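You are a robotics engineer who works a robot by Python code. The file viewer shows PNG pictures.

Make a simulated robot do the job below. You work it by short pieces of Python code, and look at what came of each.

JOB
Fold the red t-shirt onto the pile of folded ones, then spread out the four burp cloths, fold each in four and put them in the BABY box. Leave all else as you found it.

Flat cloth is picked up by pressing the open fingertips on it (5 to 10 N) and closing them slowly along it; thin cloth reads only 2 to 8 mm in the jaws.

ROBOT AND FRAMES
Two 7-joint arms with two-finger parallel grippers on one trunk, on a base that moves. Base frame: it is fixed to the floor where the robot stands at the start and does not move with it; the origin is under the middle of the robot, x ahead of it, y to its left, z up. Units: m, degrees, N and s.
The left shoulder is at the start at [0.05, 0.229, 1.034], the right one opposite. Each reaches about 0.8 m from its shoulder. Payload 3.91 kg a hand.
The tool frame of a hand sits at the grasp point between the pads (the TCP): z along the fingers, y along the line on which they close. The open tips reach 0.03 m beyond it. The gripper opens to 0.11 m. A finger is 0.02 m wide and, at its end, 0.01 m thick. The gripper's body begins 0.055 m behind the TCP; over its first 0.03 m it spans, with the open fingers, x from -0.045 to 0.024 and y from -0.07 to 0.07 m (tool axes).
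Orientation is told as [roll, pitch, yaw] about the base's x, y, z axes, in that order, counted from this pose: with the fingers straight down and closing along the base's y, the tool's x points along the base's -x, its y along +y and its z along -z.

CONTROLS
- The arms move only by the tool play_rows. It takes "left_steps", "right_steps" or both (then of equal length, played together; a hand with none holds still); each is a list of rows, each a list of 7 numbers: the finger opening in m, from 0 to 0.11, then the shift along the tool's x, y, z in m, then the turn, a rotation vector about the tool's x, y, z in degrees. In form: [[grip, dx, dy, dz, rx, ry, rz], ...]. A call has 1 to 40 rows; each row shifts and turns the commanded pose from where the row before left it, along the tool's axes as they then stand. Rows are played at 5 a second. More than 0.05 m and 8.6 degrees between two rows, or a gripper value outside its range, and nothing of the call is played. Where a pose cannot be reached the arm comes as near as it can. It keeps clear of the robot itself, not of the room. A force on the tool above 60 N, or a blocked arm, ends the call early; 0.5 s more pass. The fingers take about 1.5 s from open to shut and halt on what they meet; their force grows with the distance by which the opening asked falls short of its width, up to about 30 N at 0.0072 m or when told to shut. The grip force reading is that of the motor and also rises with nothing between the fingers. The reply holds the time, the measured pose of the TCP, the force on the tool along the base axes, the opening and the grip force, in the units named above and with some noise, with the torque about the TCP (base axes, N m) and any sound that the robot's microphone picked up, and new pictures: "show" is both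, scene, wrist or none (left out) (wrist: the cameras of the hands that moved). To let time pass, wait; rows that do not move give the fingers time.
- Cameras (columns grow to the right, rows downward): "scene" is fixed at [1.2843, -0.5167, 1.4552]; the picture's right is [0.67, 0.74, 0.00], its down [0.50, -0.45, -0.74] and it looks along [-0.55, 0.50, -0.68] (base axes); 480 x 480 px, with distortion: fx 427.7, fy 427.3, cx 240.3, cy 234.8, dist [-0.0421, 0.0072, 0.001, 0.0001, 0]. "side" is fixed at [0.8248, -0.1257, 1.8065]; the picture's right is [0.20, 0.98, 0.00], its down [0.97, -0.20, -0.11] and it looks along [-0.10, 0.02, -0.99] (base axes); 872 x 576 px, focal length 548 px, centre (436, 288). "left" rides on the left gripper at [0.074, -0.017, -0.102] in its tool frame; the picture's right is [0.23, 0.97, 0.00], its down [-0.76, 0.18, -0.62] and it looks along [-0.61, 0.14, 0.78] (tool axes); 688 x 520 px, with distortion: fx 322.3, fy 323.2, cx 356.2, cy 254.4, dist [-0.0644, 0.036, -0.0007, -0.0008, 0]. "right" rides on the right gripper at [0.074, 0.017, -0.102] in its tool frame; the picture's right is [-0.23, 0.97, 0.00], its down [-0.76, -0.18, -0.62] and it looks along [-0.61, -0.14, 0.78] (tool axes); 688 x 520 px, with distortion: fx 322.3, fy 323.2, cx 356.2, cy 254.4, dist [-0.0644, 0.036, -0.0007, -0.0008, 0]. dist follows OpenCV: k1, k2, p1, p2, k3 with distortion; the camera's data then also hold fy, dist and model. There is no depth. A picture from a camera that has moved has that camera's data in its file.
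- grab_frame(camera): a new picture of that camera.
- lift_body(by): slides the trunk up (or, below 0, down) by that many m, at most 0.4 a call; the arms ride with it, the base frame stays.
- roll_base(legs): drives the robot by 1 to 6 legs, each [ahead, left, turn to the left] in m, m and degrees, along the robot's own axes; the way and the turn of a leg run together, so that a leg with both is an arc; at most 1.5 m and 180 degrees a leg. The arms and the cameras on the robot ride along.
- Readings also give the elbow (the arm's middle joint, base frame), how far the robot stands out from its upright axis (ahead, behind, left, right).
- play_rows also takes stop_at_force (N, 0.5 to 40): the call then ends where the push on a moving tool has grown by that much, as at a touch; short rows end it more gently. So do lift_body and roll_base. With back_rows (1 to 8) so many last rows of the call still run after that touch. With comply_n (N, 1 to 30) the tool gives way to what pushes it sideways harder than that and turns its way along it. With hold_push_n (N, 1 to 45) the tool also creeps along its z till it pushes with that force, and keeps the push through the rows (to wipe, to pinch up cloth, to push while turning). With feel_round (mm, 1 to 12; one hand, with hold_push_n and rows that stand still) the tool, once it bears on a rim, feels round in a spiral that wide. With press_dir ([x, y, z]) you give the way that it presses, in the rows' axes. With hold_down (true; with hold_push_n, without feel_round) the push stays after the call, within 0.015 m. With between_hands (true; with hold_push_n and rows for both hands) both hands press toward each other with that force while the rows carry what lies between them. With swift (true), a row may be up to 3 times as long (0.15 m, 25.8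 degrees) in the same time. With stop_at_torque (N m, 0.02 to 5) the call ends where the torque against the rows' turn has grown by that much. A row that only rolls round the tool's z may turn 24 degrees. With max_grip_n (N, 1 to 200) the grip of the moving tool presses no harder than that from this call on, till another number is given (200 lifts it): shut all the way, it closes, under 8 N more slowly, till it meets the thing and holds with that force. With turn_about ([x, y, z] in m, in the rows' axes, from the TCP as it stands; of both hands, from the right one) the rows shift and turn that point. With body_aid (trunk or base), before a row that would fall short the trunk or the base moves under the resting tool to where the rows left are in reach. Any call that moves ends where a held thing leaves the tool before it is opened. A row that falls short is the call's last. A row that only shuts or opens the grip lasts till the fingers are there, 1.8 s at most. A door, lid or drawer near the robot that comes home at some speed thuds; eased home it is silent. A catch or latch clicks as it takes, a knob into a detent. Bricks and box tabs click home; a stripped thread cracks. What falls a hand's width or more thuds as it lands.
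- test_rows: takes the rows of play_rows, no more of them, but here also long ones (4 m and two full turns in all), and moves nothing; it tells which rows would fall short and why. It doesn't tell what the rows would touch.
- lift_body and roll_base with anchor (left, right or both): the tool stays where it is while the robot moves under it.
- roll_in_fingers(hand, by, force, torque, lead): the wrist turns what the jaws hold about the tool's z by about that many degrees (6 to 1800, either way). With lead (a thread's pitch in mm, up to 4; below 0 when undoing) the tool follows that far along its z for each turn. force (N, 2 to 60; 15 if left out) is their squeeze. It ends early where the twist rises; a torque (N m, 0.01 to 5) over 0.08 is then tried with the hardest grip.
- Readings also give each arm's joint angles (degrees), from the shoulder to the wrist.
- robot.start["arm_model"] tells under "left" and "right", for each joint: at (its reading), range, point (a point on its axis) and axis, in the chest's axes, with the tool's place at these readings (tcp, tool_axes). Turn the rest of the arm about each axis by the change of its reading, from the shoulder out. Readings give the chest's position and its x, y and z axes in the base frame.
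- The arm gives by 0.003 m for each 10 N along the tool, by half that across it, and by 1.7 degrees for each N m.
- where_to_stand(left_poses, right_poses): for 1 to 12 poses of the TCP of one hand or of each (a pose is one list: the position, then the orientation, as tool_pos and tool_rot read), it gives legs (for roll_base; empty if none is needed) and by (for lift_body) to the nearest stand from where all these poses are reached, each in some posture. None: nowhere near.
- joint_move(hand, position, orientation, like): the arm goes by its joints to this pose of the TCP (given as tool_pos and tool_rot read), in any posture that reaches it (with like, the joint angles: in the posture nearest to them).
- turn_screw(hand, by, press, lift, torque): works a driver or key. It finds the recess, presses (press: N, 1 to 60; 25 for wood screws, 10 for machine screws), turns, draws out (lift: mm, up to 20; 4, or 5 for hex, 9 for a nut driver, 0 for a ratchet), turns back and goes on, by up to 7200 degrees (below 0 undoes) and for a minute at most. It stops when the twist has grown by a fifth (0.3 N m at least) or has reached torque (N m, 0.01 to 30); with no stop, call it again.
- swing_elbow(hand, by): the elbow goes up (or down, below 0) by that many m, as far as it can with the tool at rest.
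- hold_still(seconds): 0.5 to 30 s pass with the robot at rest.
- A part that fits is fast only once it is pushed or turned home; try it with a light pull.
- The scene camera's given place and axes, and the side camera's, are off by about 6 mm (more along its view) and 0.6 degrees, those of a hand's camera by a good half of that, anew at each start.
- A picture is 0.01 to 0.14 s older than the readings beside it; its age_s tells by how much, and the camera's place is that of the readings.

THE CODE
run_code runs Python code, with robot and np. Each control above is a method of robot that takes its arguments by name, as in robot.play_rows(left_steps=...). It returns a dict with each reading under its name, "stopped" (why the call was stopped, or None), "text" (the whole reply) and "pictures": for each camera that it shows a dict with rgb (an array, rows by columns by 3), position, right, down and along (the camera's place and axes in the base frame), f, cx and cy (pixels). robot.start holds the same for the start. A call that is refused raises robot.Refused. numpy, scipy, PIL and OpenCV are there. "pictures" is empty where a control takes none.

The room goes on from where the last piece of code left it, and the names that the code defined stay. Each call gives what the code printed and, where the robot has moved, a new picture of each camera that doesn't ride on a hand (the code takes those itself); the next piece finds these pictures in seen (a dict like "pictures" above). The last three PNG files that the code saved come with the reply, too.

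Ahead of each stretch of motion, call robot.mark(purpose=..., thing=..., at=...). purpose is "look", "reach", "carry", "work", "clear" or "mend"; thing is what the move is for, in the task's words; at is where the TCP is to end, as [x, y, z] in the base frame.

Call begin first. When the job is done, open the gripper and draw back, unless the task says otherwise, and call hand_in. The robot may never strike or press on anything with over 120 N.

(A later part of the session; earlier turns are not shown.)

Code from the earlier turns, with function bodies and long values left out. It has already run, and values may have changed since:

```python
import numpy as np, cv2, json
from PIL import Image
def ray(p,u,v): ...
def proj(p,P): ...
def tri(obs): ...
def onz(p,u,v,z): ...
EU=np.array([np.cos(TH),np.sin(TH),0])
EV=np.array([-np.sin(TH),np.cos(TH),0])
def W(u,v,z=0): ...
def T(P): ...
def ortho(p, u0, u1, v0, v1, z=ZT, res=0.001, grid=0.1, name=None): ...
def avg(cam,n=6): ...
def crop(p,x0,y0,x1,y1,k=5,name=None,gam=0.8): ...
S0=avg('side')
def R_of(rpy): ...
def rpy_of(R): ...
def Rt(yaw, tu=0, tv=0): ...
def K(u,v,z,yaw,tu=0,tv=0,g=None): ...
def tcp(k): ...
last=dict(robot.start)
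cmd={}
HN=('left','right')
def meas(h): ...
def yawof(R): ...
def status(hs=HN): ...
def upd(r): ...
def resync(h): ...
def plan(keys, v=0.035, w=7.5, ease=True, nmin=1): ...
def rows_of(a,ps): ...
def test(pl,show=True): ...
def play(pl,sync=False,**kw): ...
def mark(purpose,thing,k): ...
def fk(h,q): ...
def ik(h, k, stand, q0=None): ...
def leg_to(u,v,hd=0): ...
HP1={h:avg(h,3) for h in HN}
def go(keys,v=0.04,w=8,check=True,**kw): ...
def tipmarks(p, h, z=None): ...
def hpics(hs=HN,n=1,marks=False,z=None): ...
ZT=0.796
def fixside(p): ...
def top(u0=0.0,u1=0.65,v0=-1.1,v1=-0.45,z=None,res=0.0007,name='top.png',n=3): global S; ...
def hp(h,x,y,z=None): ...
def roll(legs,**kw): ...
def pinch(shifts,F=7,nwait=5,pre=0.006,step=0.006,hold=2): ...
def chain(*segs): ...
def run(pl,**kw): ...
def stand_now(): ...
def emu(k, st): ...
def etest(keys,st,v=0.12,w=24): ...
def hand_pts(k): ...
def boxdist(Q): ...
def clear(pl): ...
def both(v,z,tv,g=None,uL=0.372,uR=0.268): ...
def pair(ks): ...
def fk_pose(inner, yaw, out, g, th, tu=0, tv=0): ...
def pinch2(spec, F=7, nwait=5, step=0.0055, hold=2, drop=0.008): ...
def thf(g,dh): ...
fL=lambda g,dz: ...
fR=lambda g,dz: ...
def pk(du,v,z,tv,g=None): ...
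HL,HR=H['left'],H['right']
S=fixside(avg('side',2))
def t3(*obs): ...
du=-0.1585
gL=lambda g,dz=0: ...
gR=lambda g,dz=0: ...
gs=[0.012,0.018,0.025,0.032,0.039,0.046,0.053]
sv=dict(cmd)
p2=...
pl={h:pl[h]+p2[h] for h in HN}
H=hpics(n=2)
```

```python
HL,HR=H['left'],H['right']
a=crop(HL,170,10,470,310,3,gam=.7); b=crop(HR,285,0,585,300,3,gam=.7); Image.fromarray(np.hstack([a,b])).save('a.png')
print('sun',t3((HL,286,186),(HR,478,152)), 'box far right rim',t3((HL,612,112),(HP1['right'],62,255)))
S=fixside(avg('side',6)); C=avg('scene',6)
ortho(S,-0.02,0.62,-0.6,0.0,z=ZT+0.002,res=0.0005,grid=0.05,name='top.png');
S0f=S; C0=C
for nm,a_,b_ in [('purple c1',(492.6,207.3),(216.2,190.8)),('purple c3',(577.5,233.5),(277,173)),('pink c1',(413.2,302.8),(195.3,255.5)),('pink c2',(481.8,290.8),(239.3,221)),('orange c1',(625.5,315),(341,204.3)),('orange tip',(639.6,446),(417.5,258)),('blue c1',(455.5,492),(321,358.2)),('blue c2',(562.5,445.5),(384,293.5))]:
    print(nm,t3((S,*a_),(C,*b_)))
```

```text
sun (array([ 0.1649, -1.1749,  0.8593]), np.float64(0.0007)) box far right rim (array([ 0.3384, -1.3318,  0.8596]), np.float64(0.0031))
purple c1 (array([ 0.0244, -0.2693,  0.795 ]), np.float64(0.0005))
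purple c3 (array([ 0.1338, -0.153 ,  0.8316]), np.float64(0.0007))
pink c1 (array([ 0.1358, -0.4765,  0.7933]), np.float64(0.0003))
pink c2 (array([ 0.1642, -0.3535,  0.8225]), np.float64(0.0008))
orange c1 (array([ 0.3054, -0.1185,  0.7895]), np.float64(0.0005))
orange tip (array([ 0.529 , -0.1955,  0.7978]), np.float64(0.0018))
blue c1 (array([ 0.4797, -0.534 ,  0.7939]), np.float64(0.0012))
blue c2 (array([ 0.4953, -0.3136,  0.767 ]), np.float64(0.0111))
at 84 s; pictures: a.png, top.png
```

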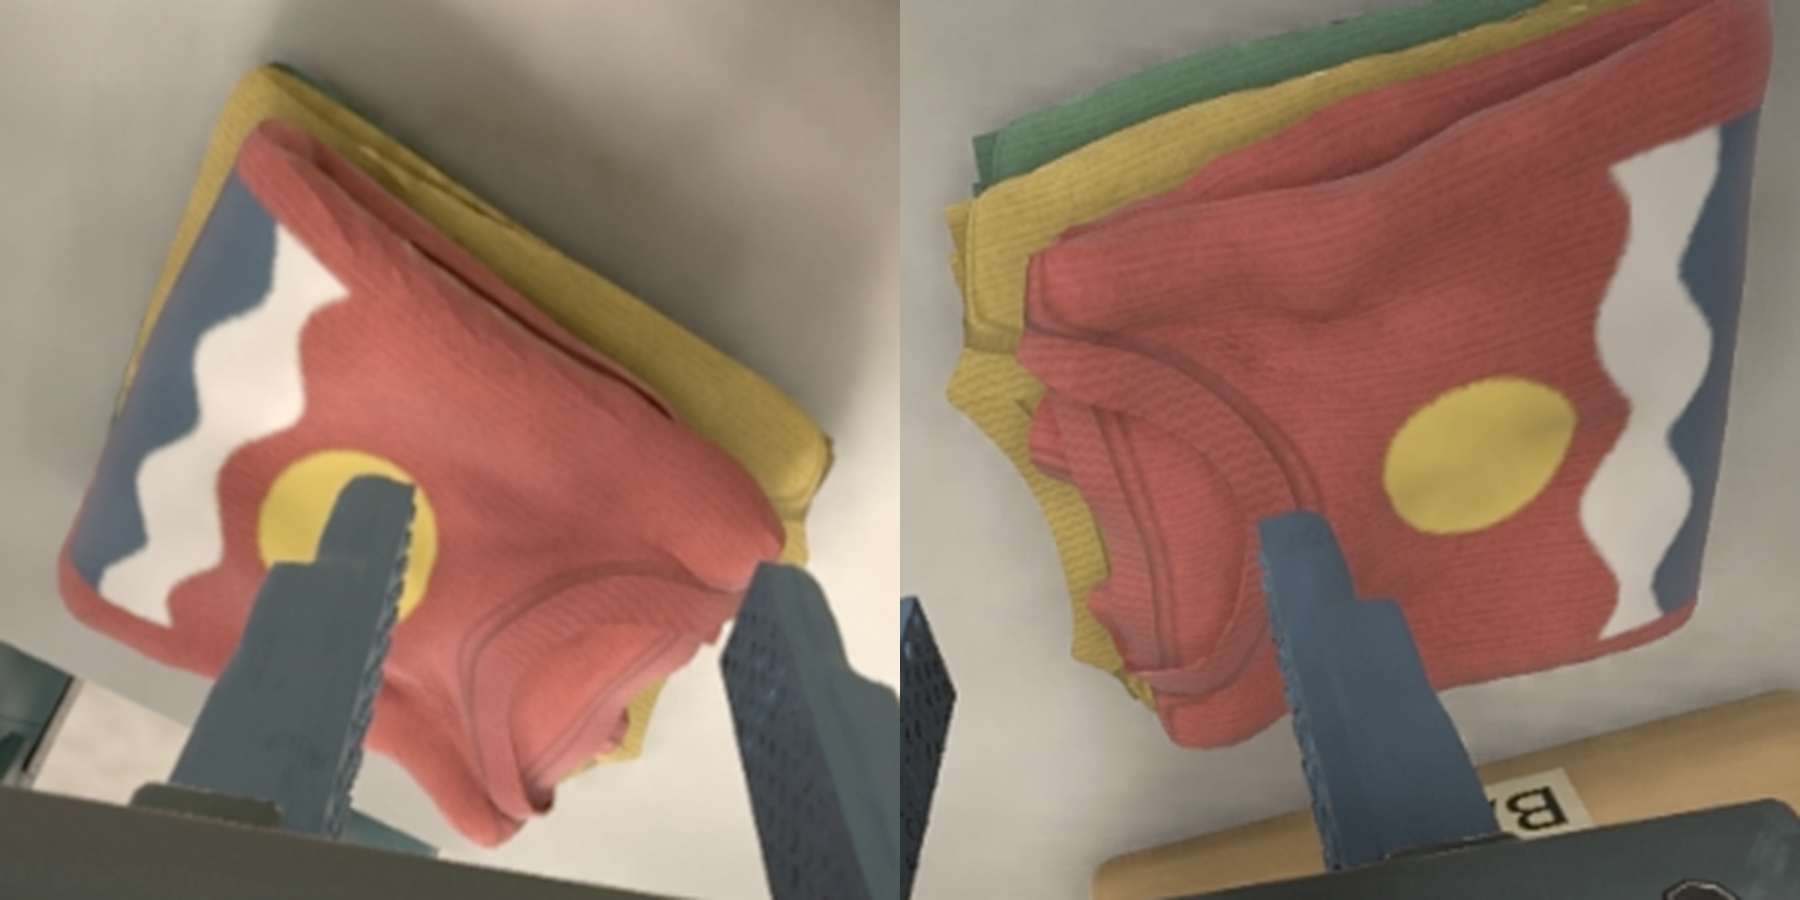

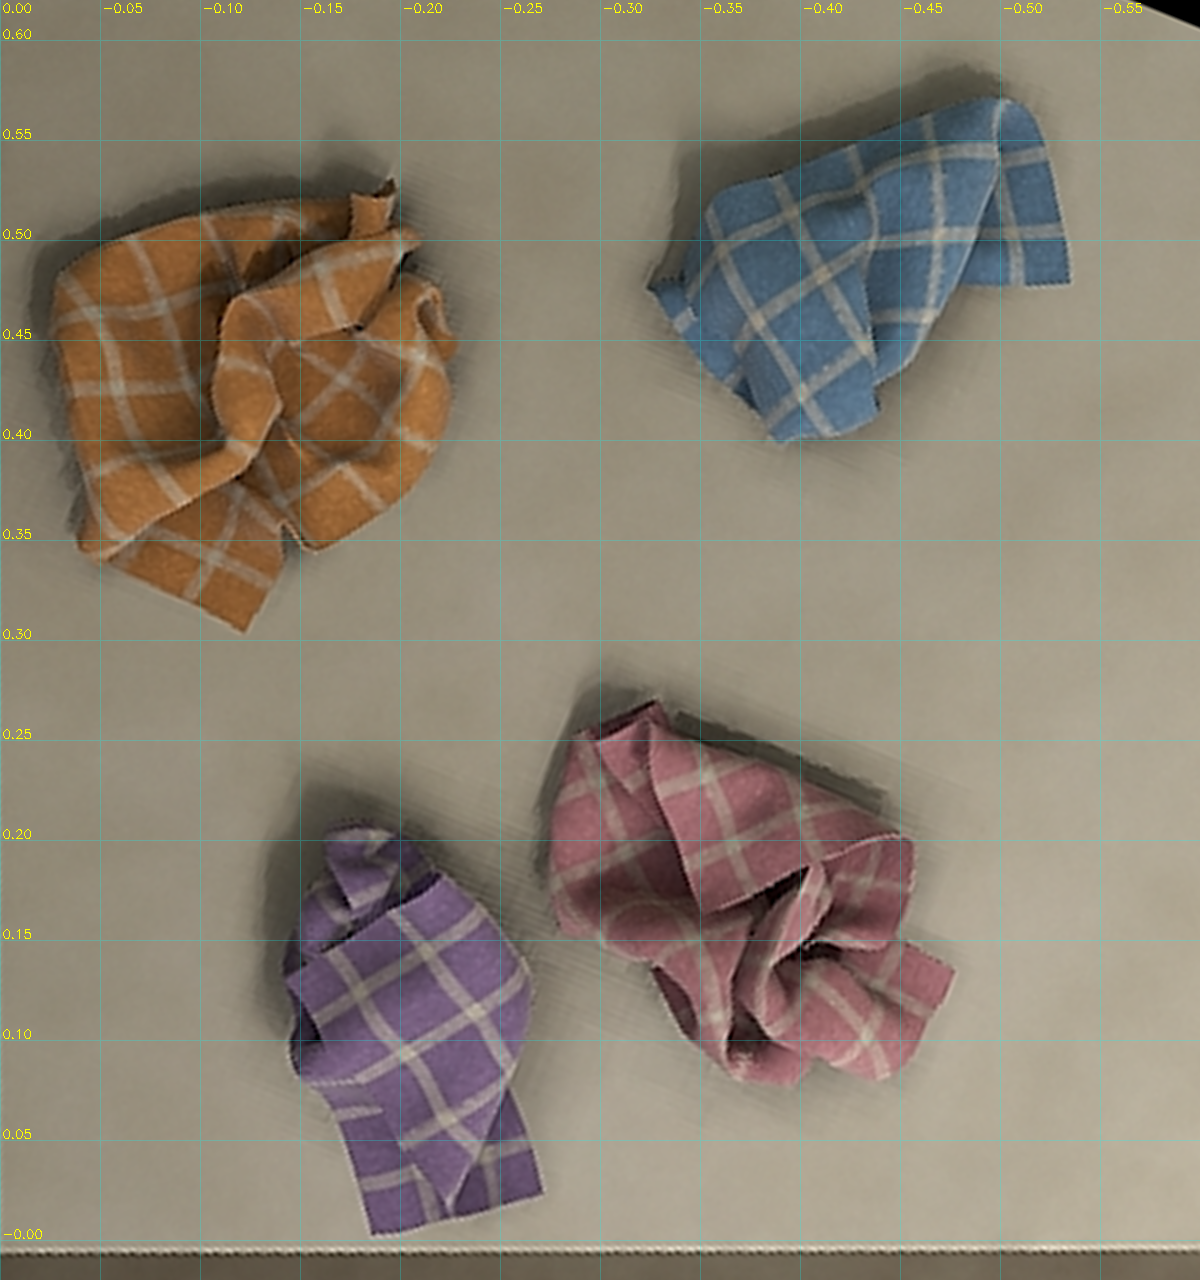

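```python
def corner_pose(c,diag,z,g=0.026,d0=0.011,yaw_hint=-45):
    # closing along the diagonal; outer finger's inner face d0 in from the corner's tip
    d=np.array(diag,float); d/=np.linalg.norm(d); p=np.array(c[:2])+d*(d0+g/2)
    y=np.degrees(np.arctan2(-d[0],d[1])); cands=[(y+180*k,1 if k%2==0 else -1) for k in range(-2,3)]
    yaw,sg=min(cands,key=lambda t:abs(t[0]-yaw_hint))
    return K(p[0],p[1],z,yaw,g=g),sg,yaw
st=(-0.135,-0.775,1.134,0)
kA,sg,yw=corner_pose((0.480,-0.534),(0.66,0.75),ZT+0.015); print(sg,yw)
for h,k in [('left',kA),('left',K(0.30,-0.62,1.27,-90,0,-25)),('left',K(0.30,-0.62,1.27,-90,15,-25)),('left',K(0.30,-0.62,1.27,-90,0,0)),('right',K(0.28,-0.82,0.98,-90,0,75))]:
    q,ep,er,el=ik(h,k,st); print(h,np.round(T(k['tip']),2),np.round(q),round(ep,1),round(er,1),np.round(el,2))
mark('reach','burp cloths (blue)',kA)
roll([leg_to(-0.135,-0.777)]); print(stand_now())
kW=K(0.27,-0.83,0.99,-90,0,60,g=0.05)
up=dict(kA); up['tip']=kA['tip']+np.array([0,0,0.06])-0.01*EU-0.015*EV
pl=plan({'left':[up,kA],'right':[K(0.26,-0.84,0.985,-80,0,50,g=0.05),kW]},v=0.045); run(pl)
status(); H=hpics(marks=True,z=ZT+0.002)
```

```text
1 -41.34777721969367
left [ 0.5  -0.52  0.81] [  86.   20. -111.   37.  106.  -74.  -26.] 0.0 0.0 [ 0.21 -0.46  1.11]
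left [ 0.3  -0.62  1.27] [ 132.   38.  -92.   74.  136. -103.  -40.] 0.0 0.0 [ 0.1  -0.37  1.31]
left [ 0.3  -0.62  1.27] [134.  45. -89.  88. 126. -93. -36.] 0.0 0.0 [ 0.08 -0.34  1.29]
left [ 0.3  -0.62  1.27] [ 142.   24. -107.   67.  132. -113.  -45.] 0.0 0.0 [ 0.1  -0.44  1.36]
right [ 0.28 -0.82  0.98] [ 70.  58. -84. 111. -30.  38. -81.] 0.0 0.0 [ 0.08 -1.26  1.07]
[-0.1317 -0.7733  1.1347  0.0145]
left tip [ 0.4956 -0.5159  0.8106] yaw -42 dir [-0.  0. -1.] err mm [-0.3  0.1 -0.4] F [0.3, -0.6, -0.4] gap 0.0262 gf 0.1 q [87.3, 20.4, -113.5, 39.0, 107.8, -73.0, -25.1] elb [ 0.21 -0.45  1.11]
right tip [ 0.2705 -0.8296  0.9898] yaw -90 dir [ 0.    0.87 -0.5 ] err mm [ 0.4  0.5 -0.2] F [1.7, -0.8, 2.0] gap 0.0521 gf 0.0 q [85.1, 60.0, -90.9, 116.8, -48.7, 40.9, -55.8] elb [ 0.09 -1.26  1.12]
t 92.1 stopped None chest [-0.1318 -0.7726  1.1353]
at 92 s; pictures: scene, side, hands.png
```

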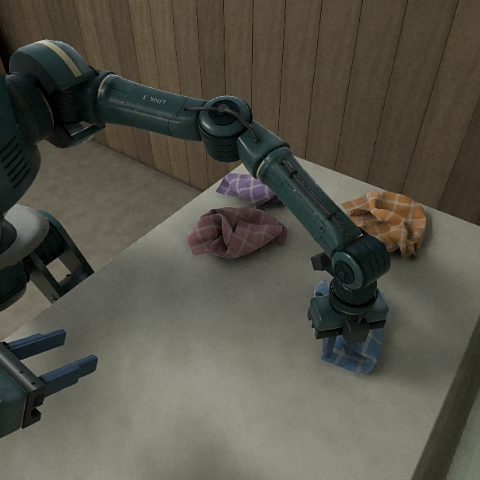

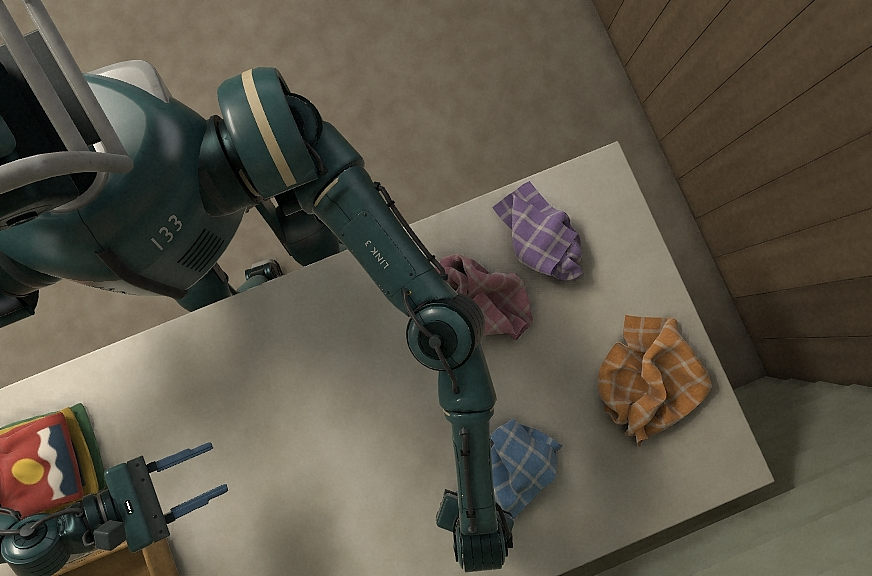

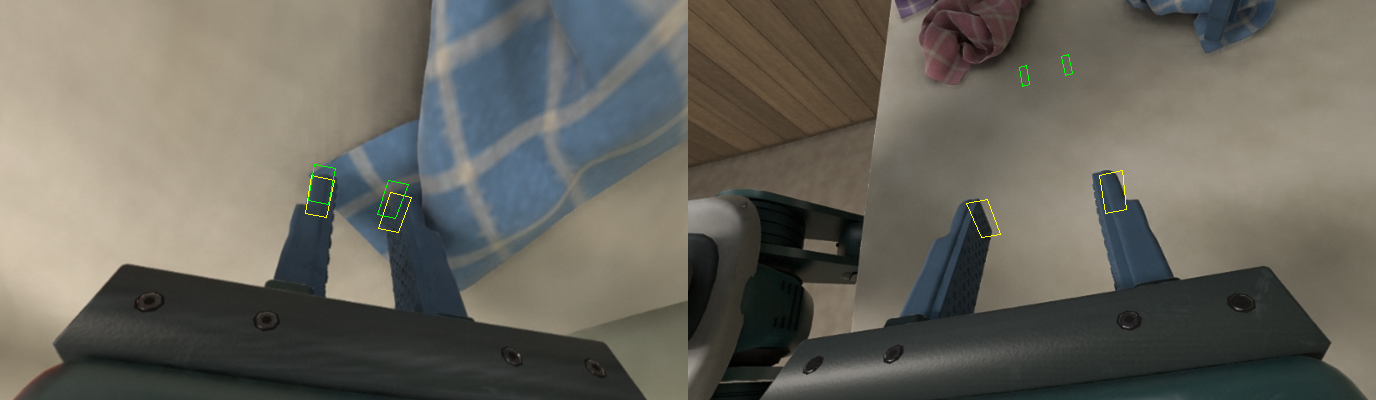

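```python
mark('work','burp cloths (blue)',kA)
pinch({'left':1},pre=0.007,nwait=4,step=0.0045); status(['left']); H=hpics(['left']); Image.open('hands.png').save('a.png')
assert last['left_finger_gap']>0.0008
kH=K(0.31,-0.62,1.26,-90,10,-20)
mark('work','burp cloths (blue)',kH)
go({'left':[K(0.50,-0.505,0.88,-43,3,0),K(0.46,-0.51,1.05,-58,8,-8),K(0.38,-0.56,1.20,-78,10,-16),kH]},v=0.04)
status(); H=hpics()
```

```text
left tip [ 0.5031 -0.5077  0.7976] yaw -41 dir [-0.  0. -1.] err mm [-0.  -0.1  2. ] F [-0.3, -0.6, 6.6] gap 0.0 gf 2.1 q [84.2, 17.6, -111.7, 31.1, 107.5, -73.4, -29.6] elb [ 0.22 -0.47  1.1 ]
t 99.6 stopped None chest [-0.1325 -0.7728  1.1353]
Traceback (most recent call last):
  File "code37", line 4, in <module>
    assert last['left_finger_gap']>0.0008
           ^^^^^^^^^^^^^^^^^^^^^^^^^^^^^^
AssertionError
at 100 s; pictures: scene, side, hands.png, a.png
```

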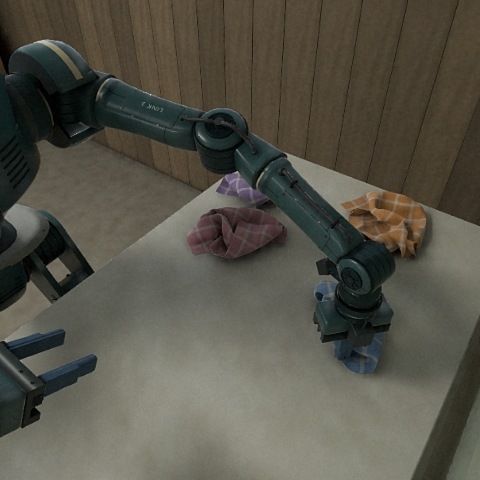

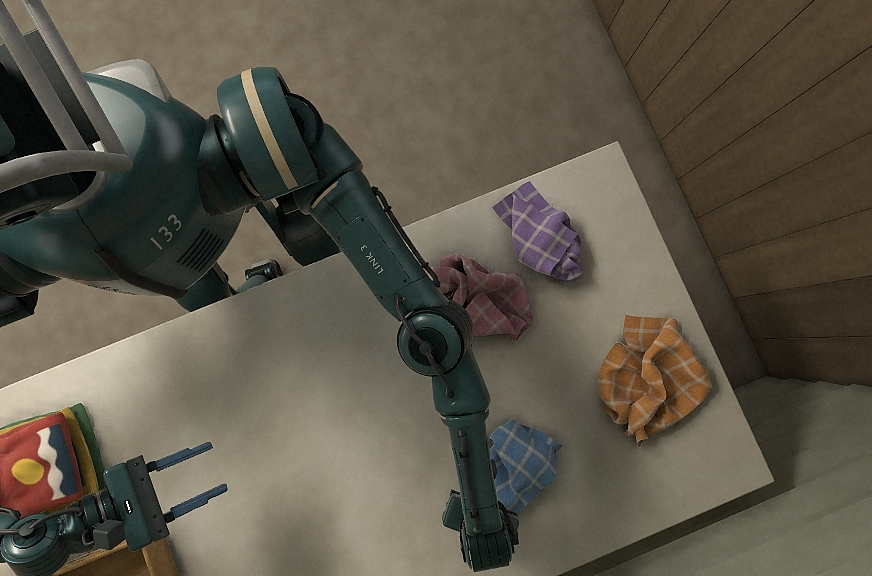

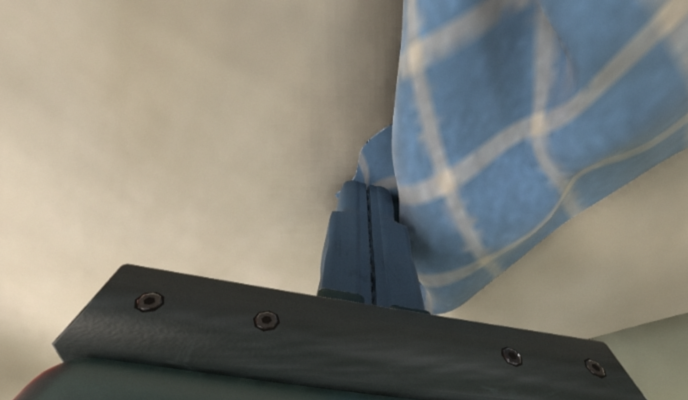

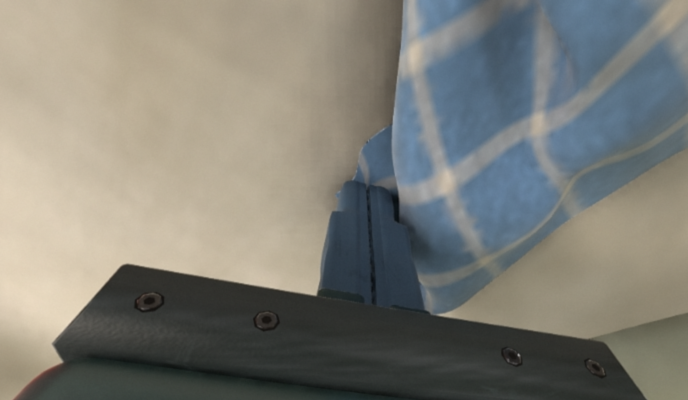

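```python
a=crop(H['left'],290,110,450,270,5,gam=.7)
mark('work','burp cloths (blue)',K(0.31,-0.62,1.26,-90,10,-20))
go({'left':[K(0.50,-0.512,0.835,-42,0,0)]},v=0.015); status(['left']); H=hpics(['left']); b=crop(H['left'],290,110,450,270,5,gam=.7); Image.fromarray(np.hstack([a,b])).save('a.png')
```

```text
left tip [ 0.4996 -0.512   0.8326] yaw -42 dir [-0.  0. -1.] err mm [-0.4 -0.1 -2.4] F [0.4, -0.4, -0.1] gap 0.0 gf 0.0 q [88.6, 20.9, -110.9, 38.8, 106.0, -75.9, -25.9] elb [ 0.21 -0.45  1.12]
t 101.0 stopped None chest [-0.1319 -0.7725  1.1353]
at 101 s; pictures: scene, side, hands.png, a.png
```

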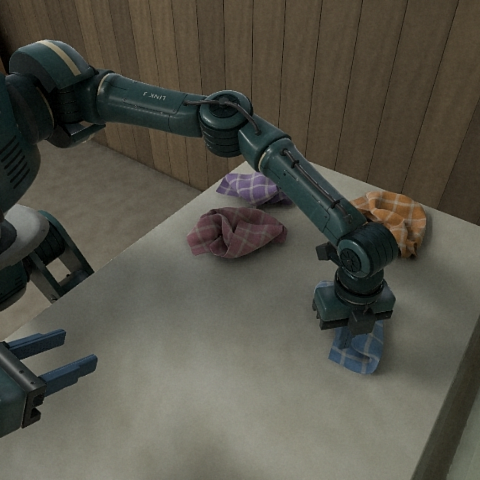

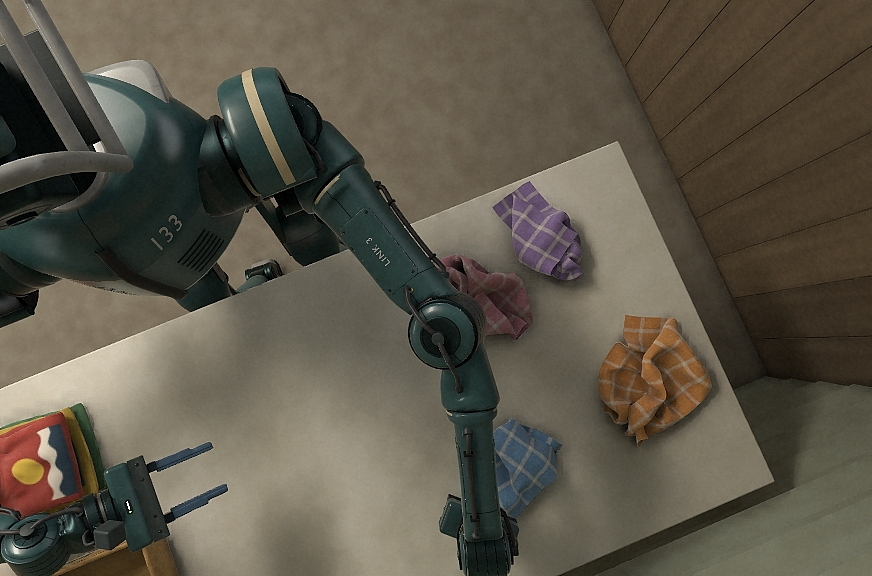

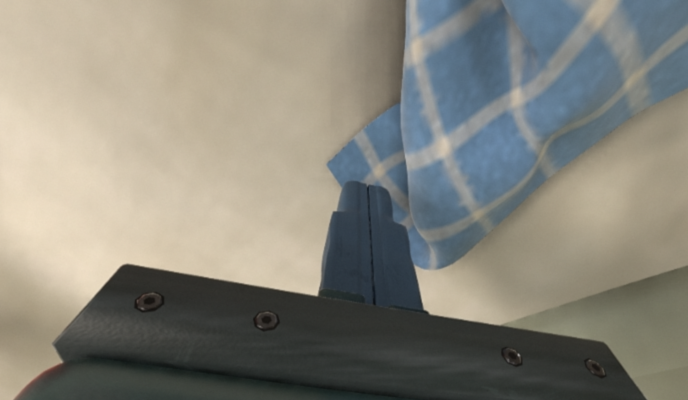

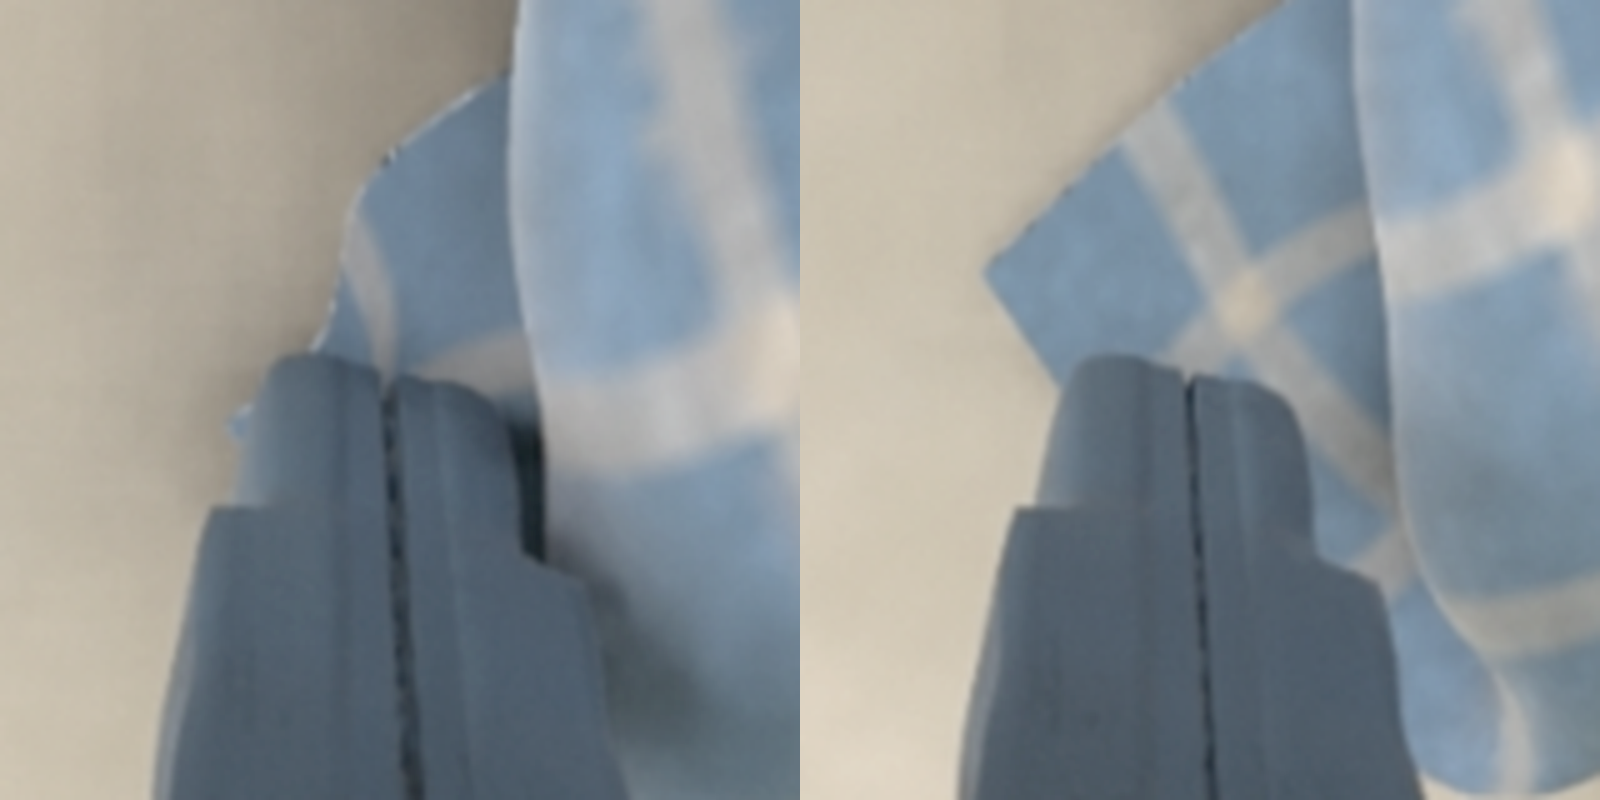

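```python
H=hpics(['left'],n=3); C=avg('scene',3)
ortho(H['left'],0.45,0.60,-0.56,-0.42,z=ZT+0.001,res=0.0002,grid=0.02,name='a.png'); crop(C,300,290,400,390,8,'b.png')
print(hp('left',327,165,ZT+.001),hp('left',397,104,ZT+.001),hp('left',413,250,ZT+.003))
for u in (0.51,0.52,0.53): test(plan({'left':[K(u,-0.512,ZT+0.002,-80,g=0.04)]}))
```

```text
[ 0.4873 -0.5241  0.797 ] [ 0.4772 -0.4774  0.797 ] [ 0.5627 -0.5053  0.799 ]
TEST every row is in reach
TEST left hand would fall short: row 7 (row 7: joint 4 at its end (1 is at the shoulder); short by 0.004 m and 2.0 degrees; the last pose is in reach with the trunk moved by -0.05 m; with body_aid the robot looks for a place from which the rows are in reach)
TEST left hand would fall short: row 5, 6 (row 5: joint 4 at its end (1 is at the shoulder); short by 0.005 m and 3.0 degrees; the last pose is in reach with the trunk moved by -0.1 m; with body_aid the robot looks for a place from which the rows are in reach)
at 101 s; pictures: scene, side, hands.png, a.png, b.png
```

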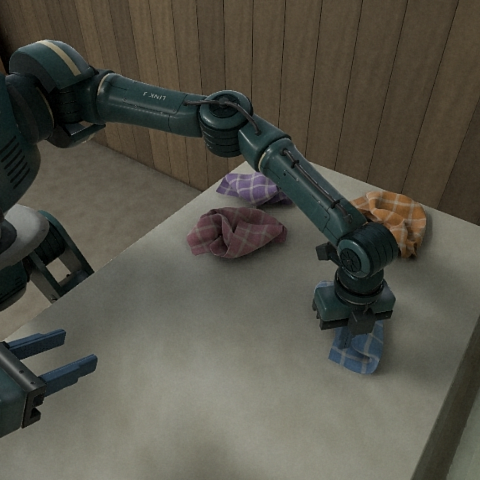

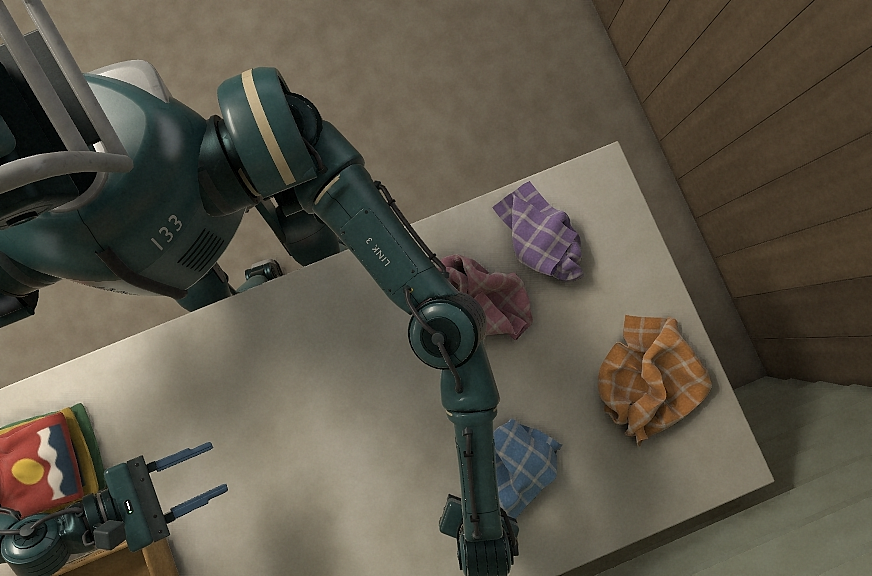

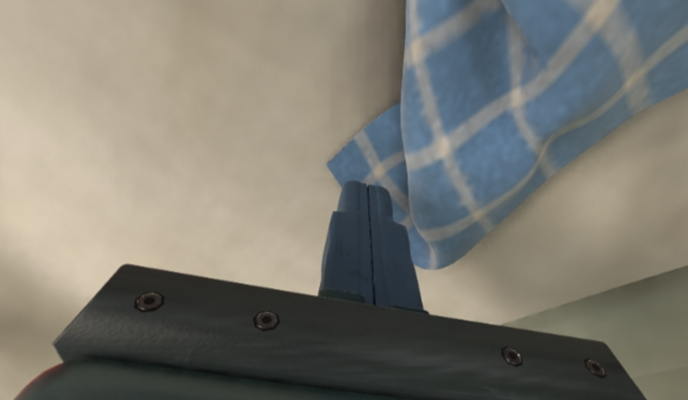

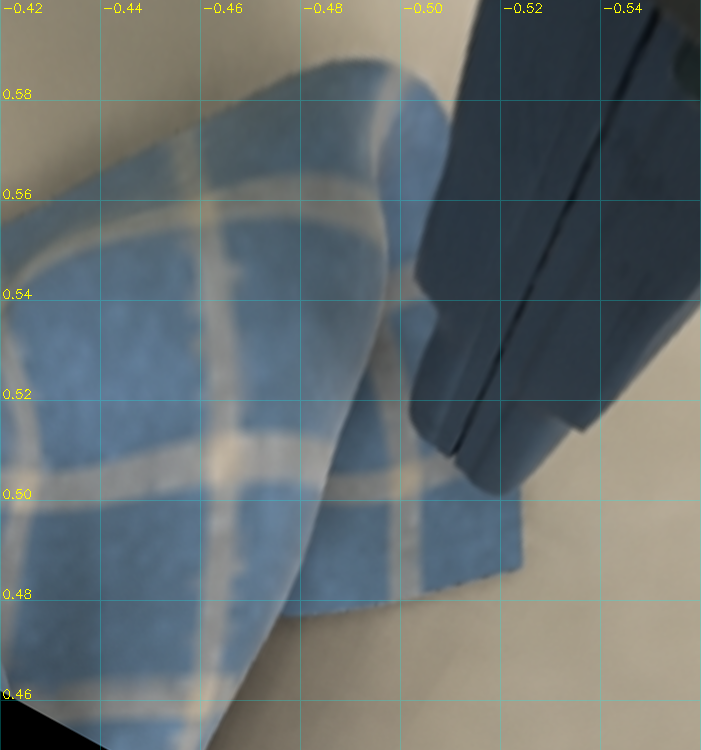

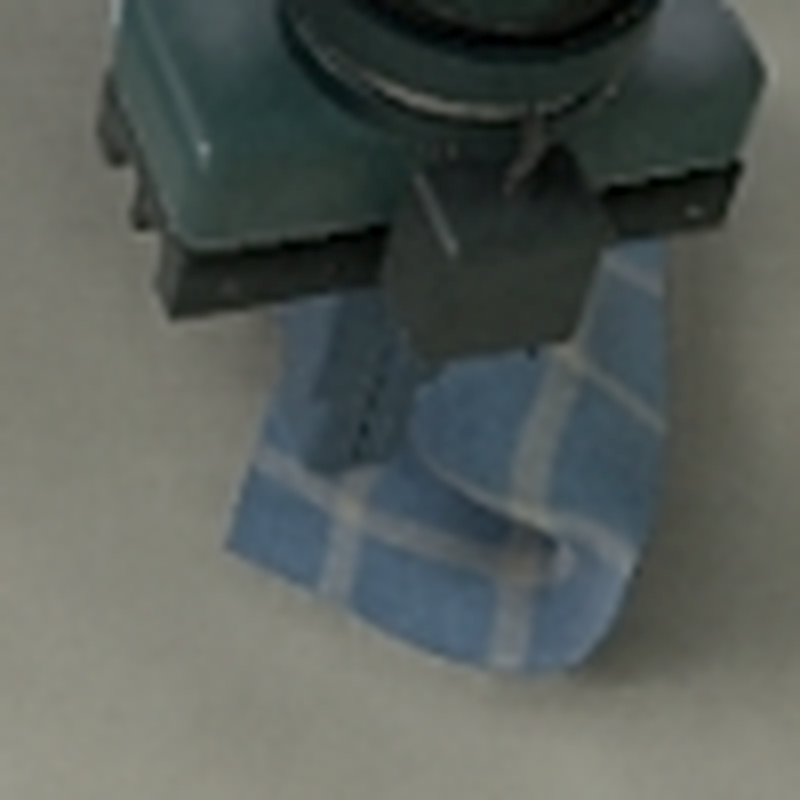

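```python
c=(0.486,-0.524); dg=(0.64,0.77)
k1,sg,_=corner_pose(c,dg,ZT+0.006,g=0.02,d0=0.013); k0=dict(k1); k0['tip']=k1['tip']+np.array([0,0,0.018])
k2,sg,_=corner_pose(c,dg,ZT+0.005,g=0.04,d0=0.013)
mark('mend','burp cloths (blue)',k2)
run(chain(({'left':[k0,k1]},0.012,5,True),({'left':[k2]},0.004,5,False)))
H=hpics(['left'],marks=True,z=ZT+.001); a=crop(H['left'],270,110,470,270,4,gam=.7)
pinch({'left':0},F=8,pre=0.002,nwait=3,step=0.005); status(['left']); H=hpics(['left']); b=crop(H['left'],270,110,470,270,4,gam=.7); Image.fromarray(np.hstack([a,b])).save('a.png')
```

```text
left tip [ 0.5076 -0.4984  0.798 ] yaw -39 dir [ 0.01  0.01 -1.  ] err mm [0.1 0.2 2.4] F [0.9, 1.4, 8.0] gap 0.0023 gf 30.5 q [83.1, 17.1, -108.9, 27.8, 105.3, -74.2, -29.9] elb [ 0.22 -0.47  1.09]
t 106.0 stopped None chest [-0.1326 -0.7728  1.1353]
at 106 s; pictures: scene, side, hands.png, a.png
```

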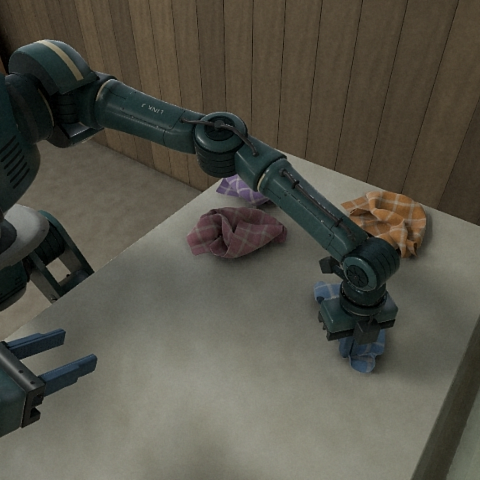

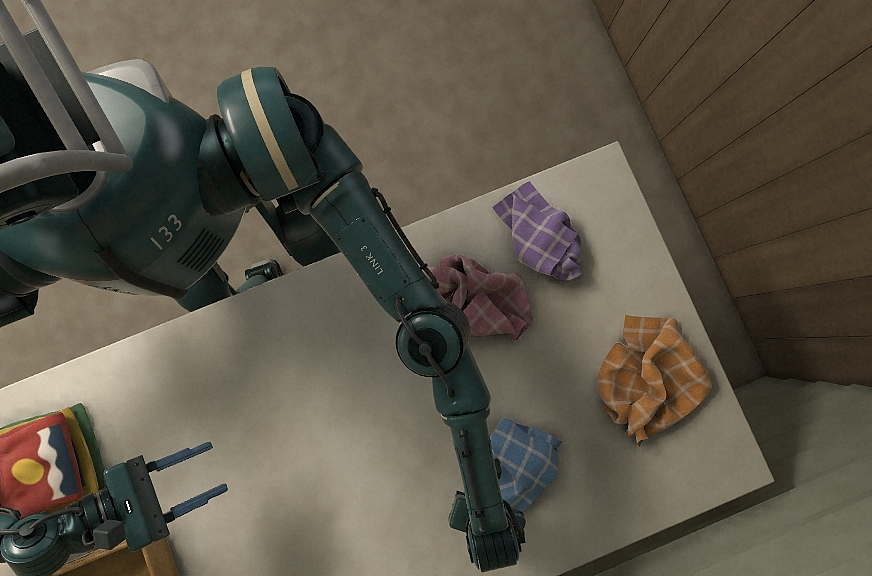

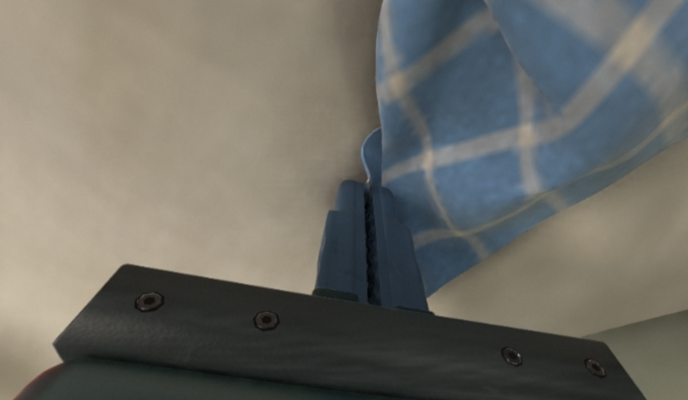

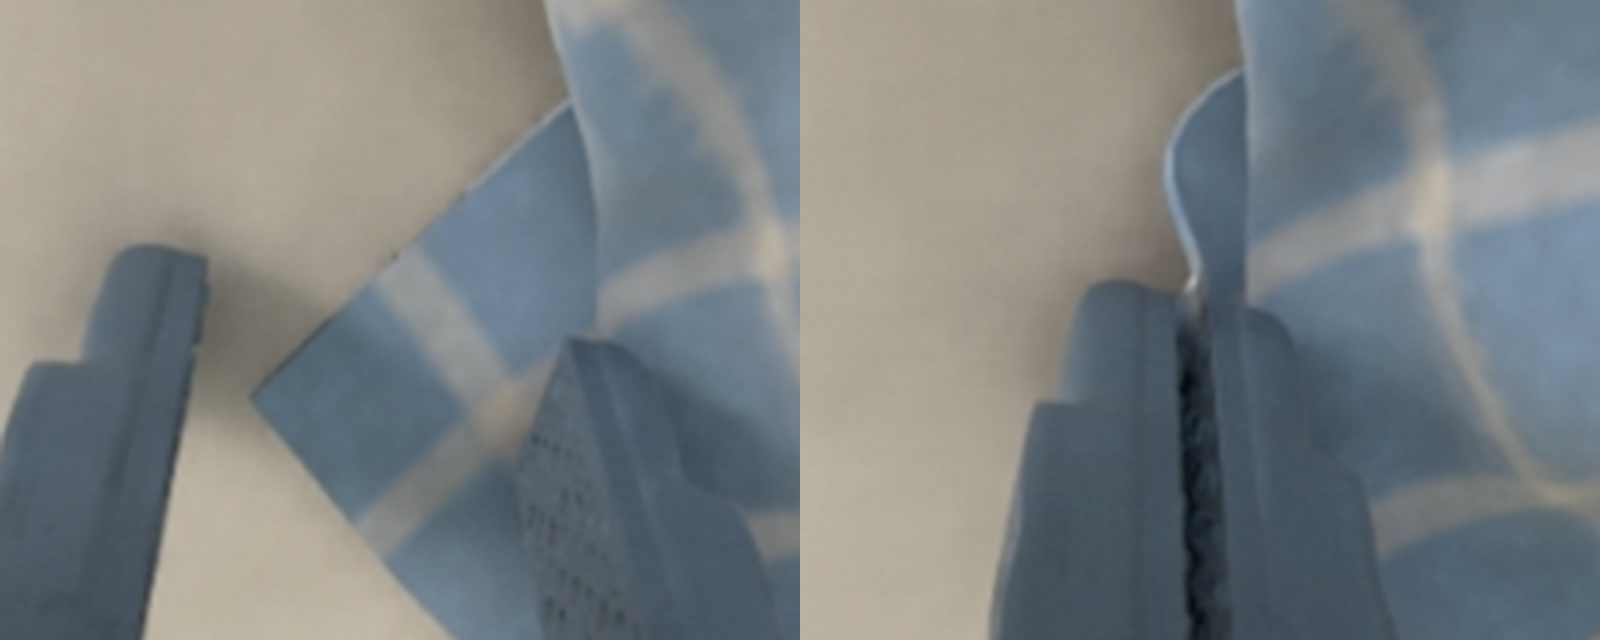

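```python
kH=K(0.31,-0.62,1.26,-90,10,-20)
mark('work','burp cloths (blue)',kH)
go({'left':[K(0.50,-0.505,0.88,-43,3,0),K(0.46,-0.51,1.05,-58,8,-8),K(0.38,-0.56,1.20,-78,10,-16),kH]},v=0.04)
status(); H=hpics()
```

```text
left tip [ 0.3088 -0.6205  1.2584] yaw -92 dir [ 0.17 -0.34 -0.93] err mm [-1.1 -0.7 -1.6] F [0.8, -0.5, -0.9] gap 0.0023 gf 29.7 q [130.6, 40.7, -86.7, 83.7, 125.0, -99.3, -35.7] elb [ 0.11 -0.36  1.3 ]
right tip [ 0.2703 -0.8293  0.9898] yaw -90 dir [ 0.    0.86 -0.5 ] err mm [ 0.1  0.8 -0.2] F [1.4, -0.6, 2.0] gap 0.0521 gf 0.1 q [85.0, 60.0, -90.9, 116.8, -48.7, 40.9, -55.9] elb [ 0.09 -1.26  1.12]
t 109.4 stopped None chest [-0.1318 -0.7723  1.1356]
at 110 s; pictures: scene, side, hands.png
```

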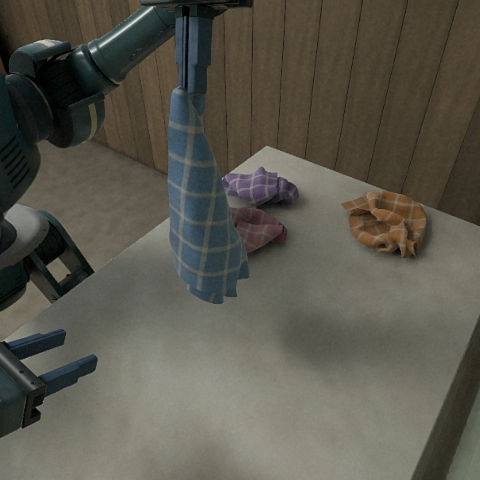

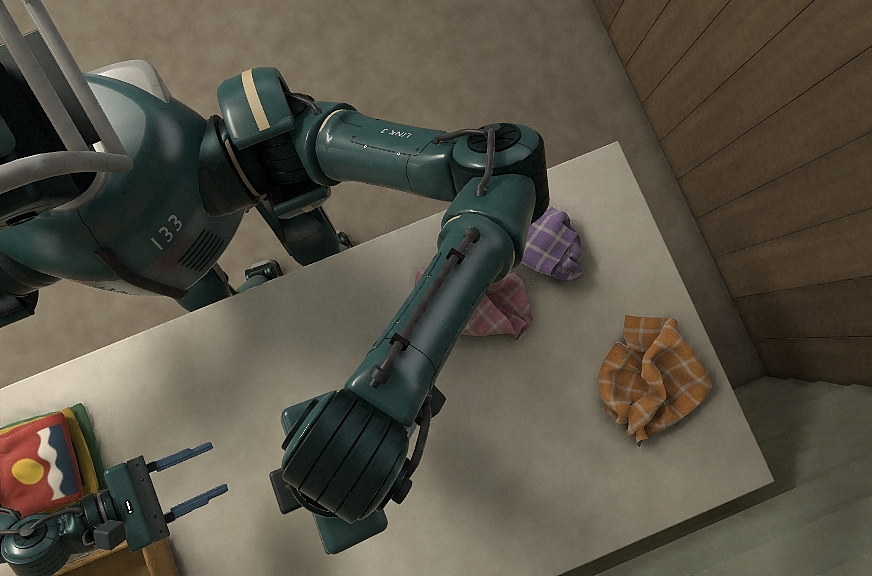

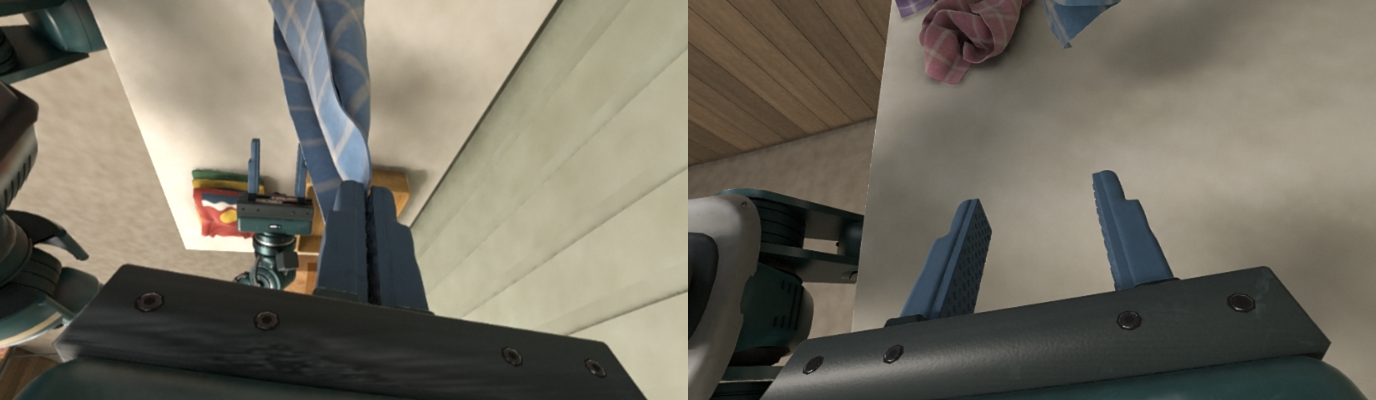

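```python
C=avg('scene',5); H=hpics(n=3)
a=crop(C,150,70,280,320,5,gam=.7); b=crop(H['left'],250,0,400,250,5,gam=.8); c_=crop(H['right'],330,0,450,250,5,gam=.7)
Image.fromarray(np.hstack([a,b,c_])).save('a.png')
print(t3((C,222,303),(H['right'],378,47)))
for z in (0.85,0.9,0.95,1.0,1.05,1.1,1.2,1.26): print(z,proj(C,W(0.31,-0.62,z)))
```

```text
(array([ 0.3048, -0.5919,  0.8844]), np.float64(0.0071))
0.85 [213.8067 323.3995]
0.9 [212.5042 305.1548]
0.95 [211.0723 285.0176]
1.0 [209.492  262.6902]
1.05 [207.7401 237.813 ]
1.1 [205.789  209.9482]
1.2 [201.1489 142.985 ]
1.26 [197.7698  93.5989]
at 113 s; pictures: hands.png, a.png
```

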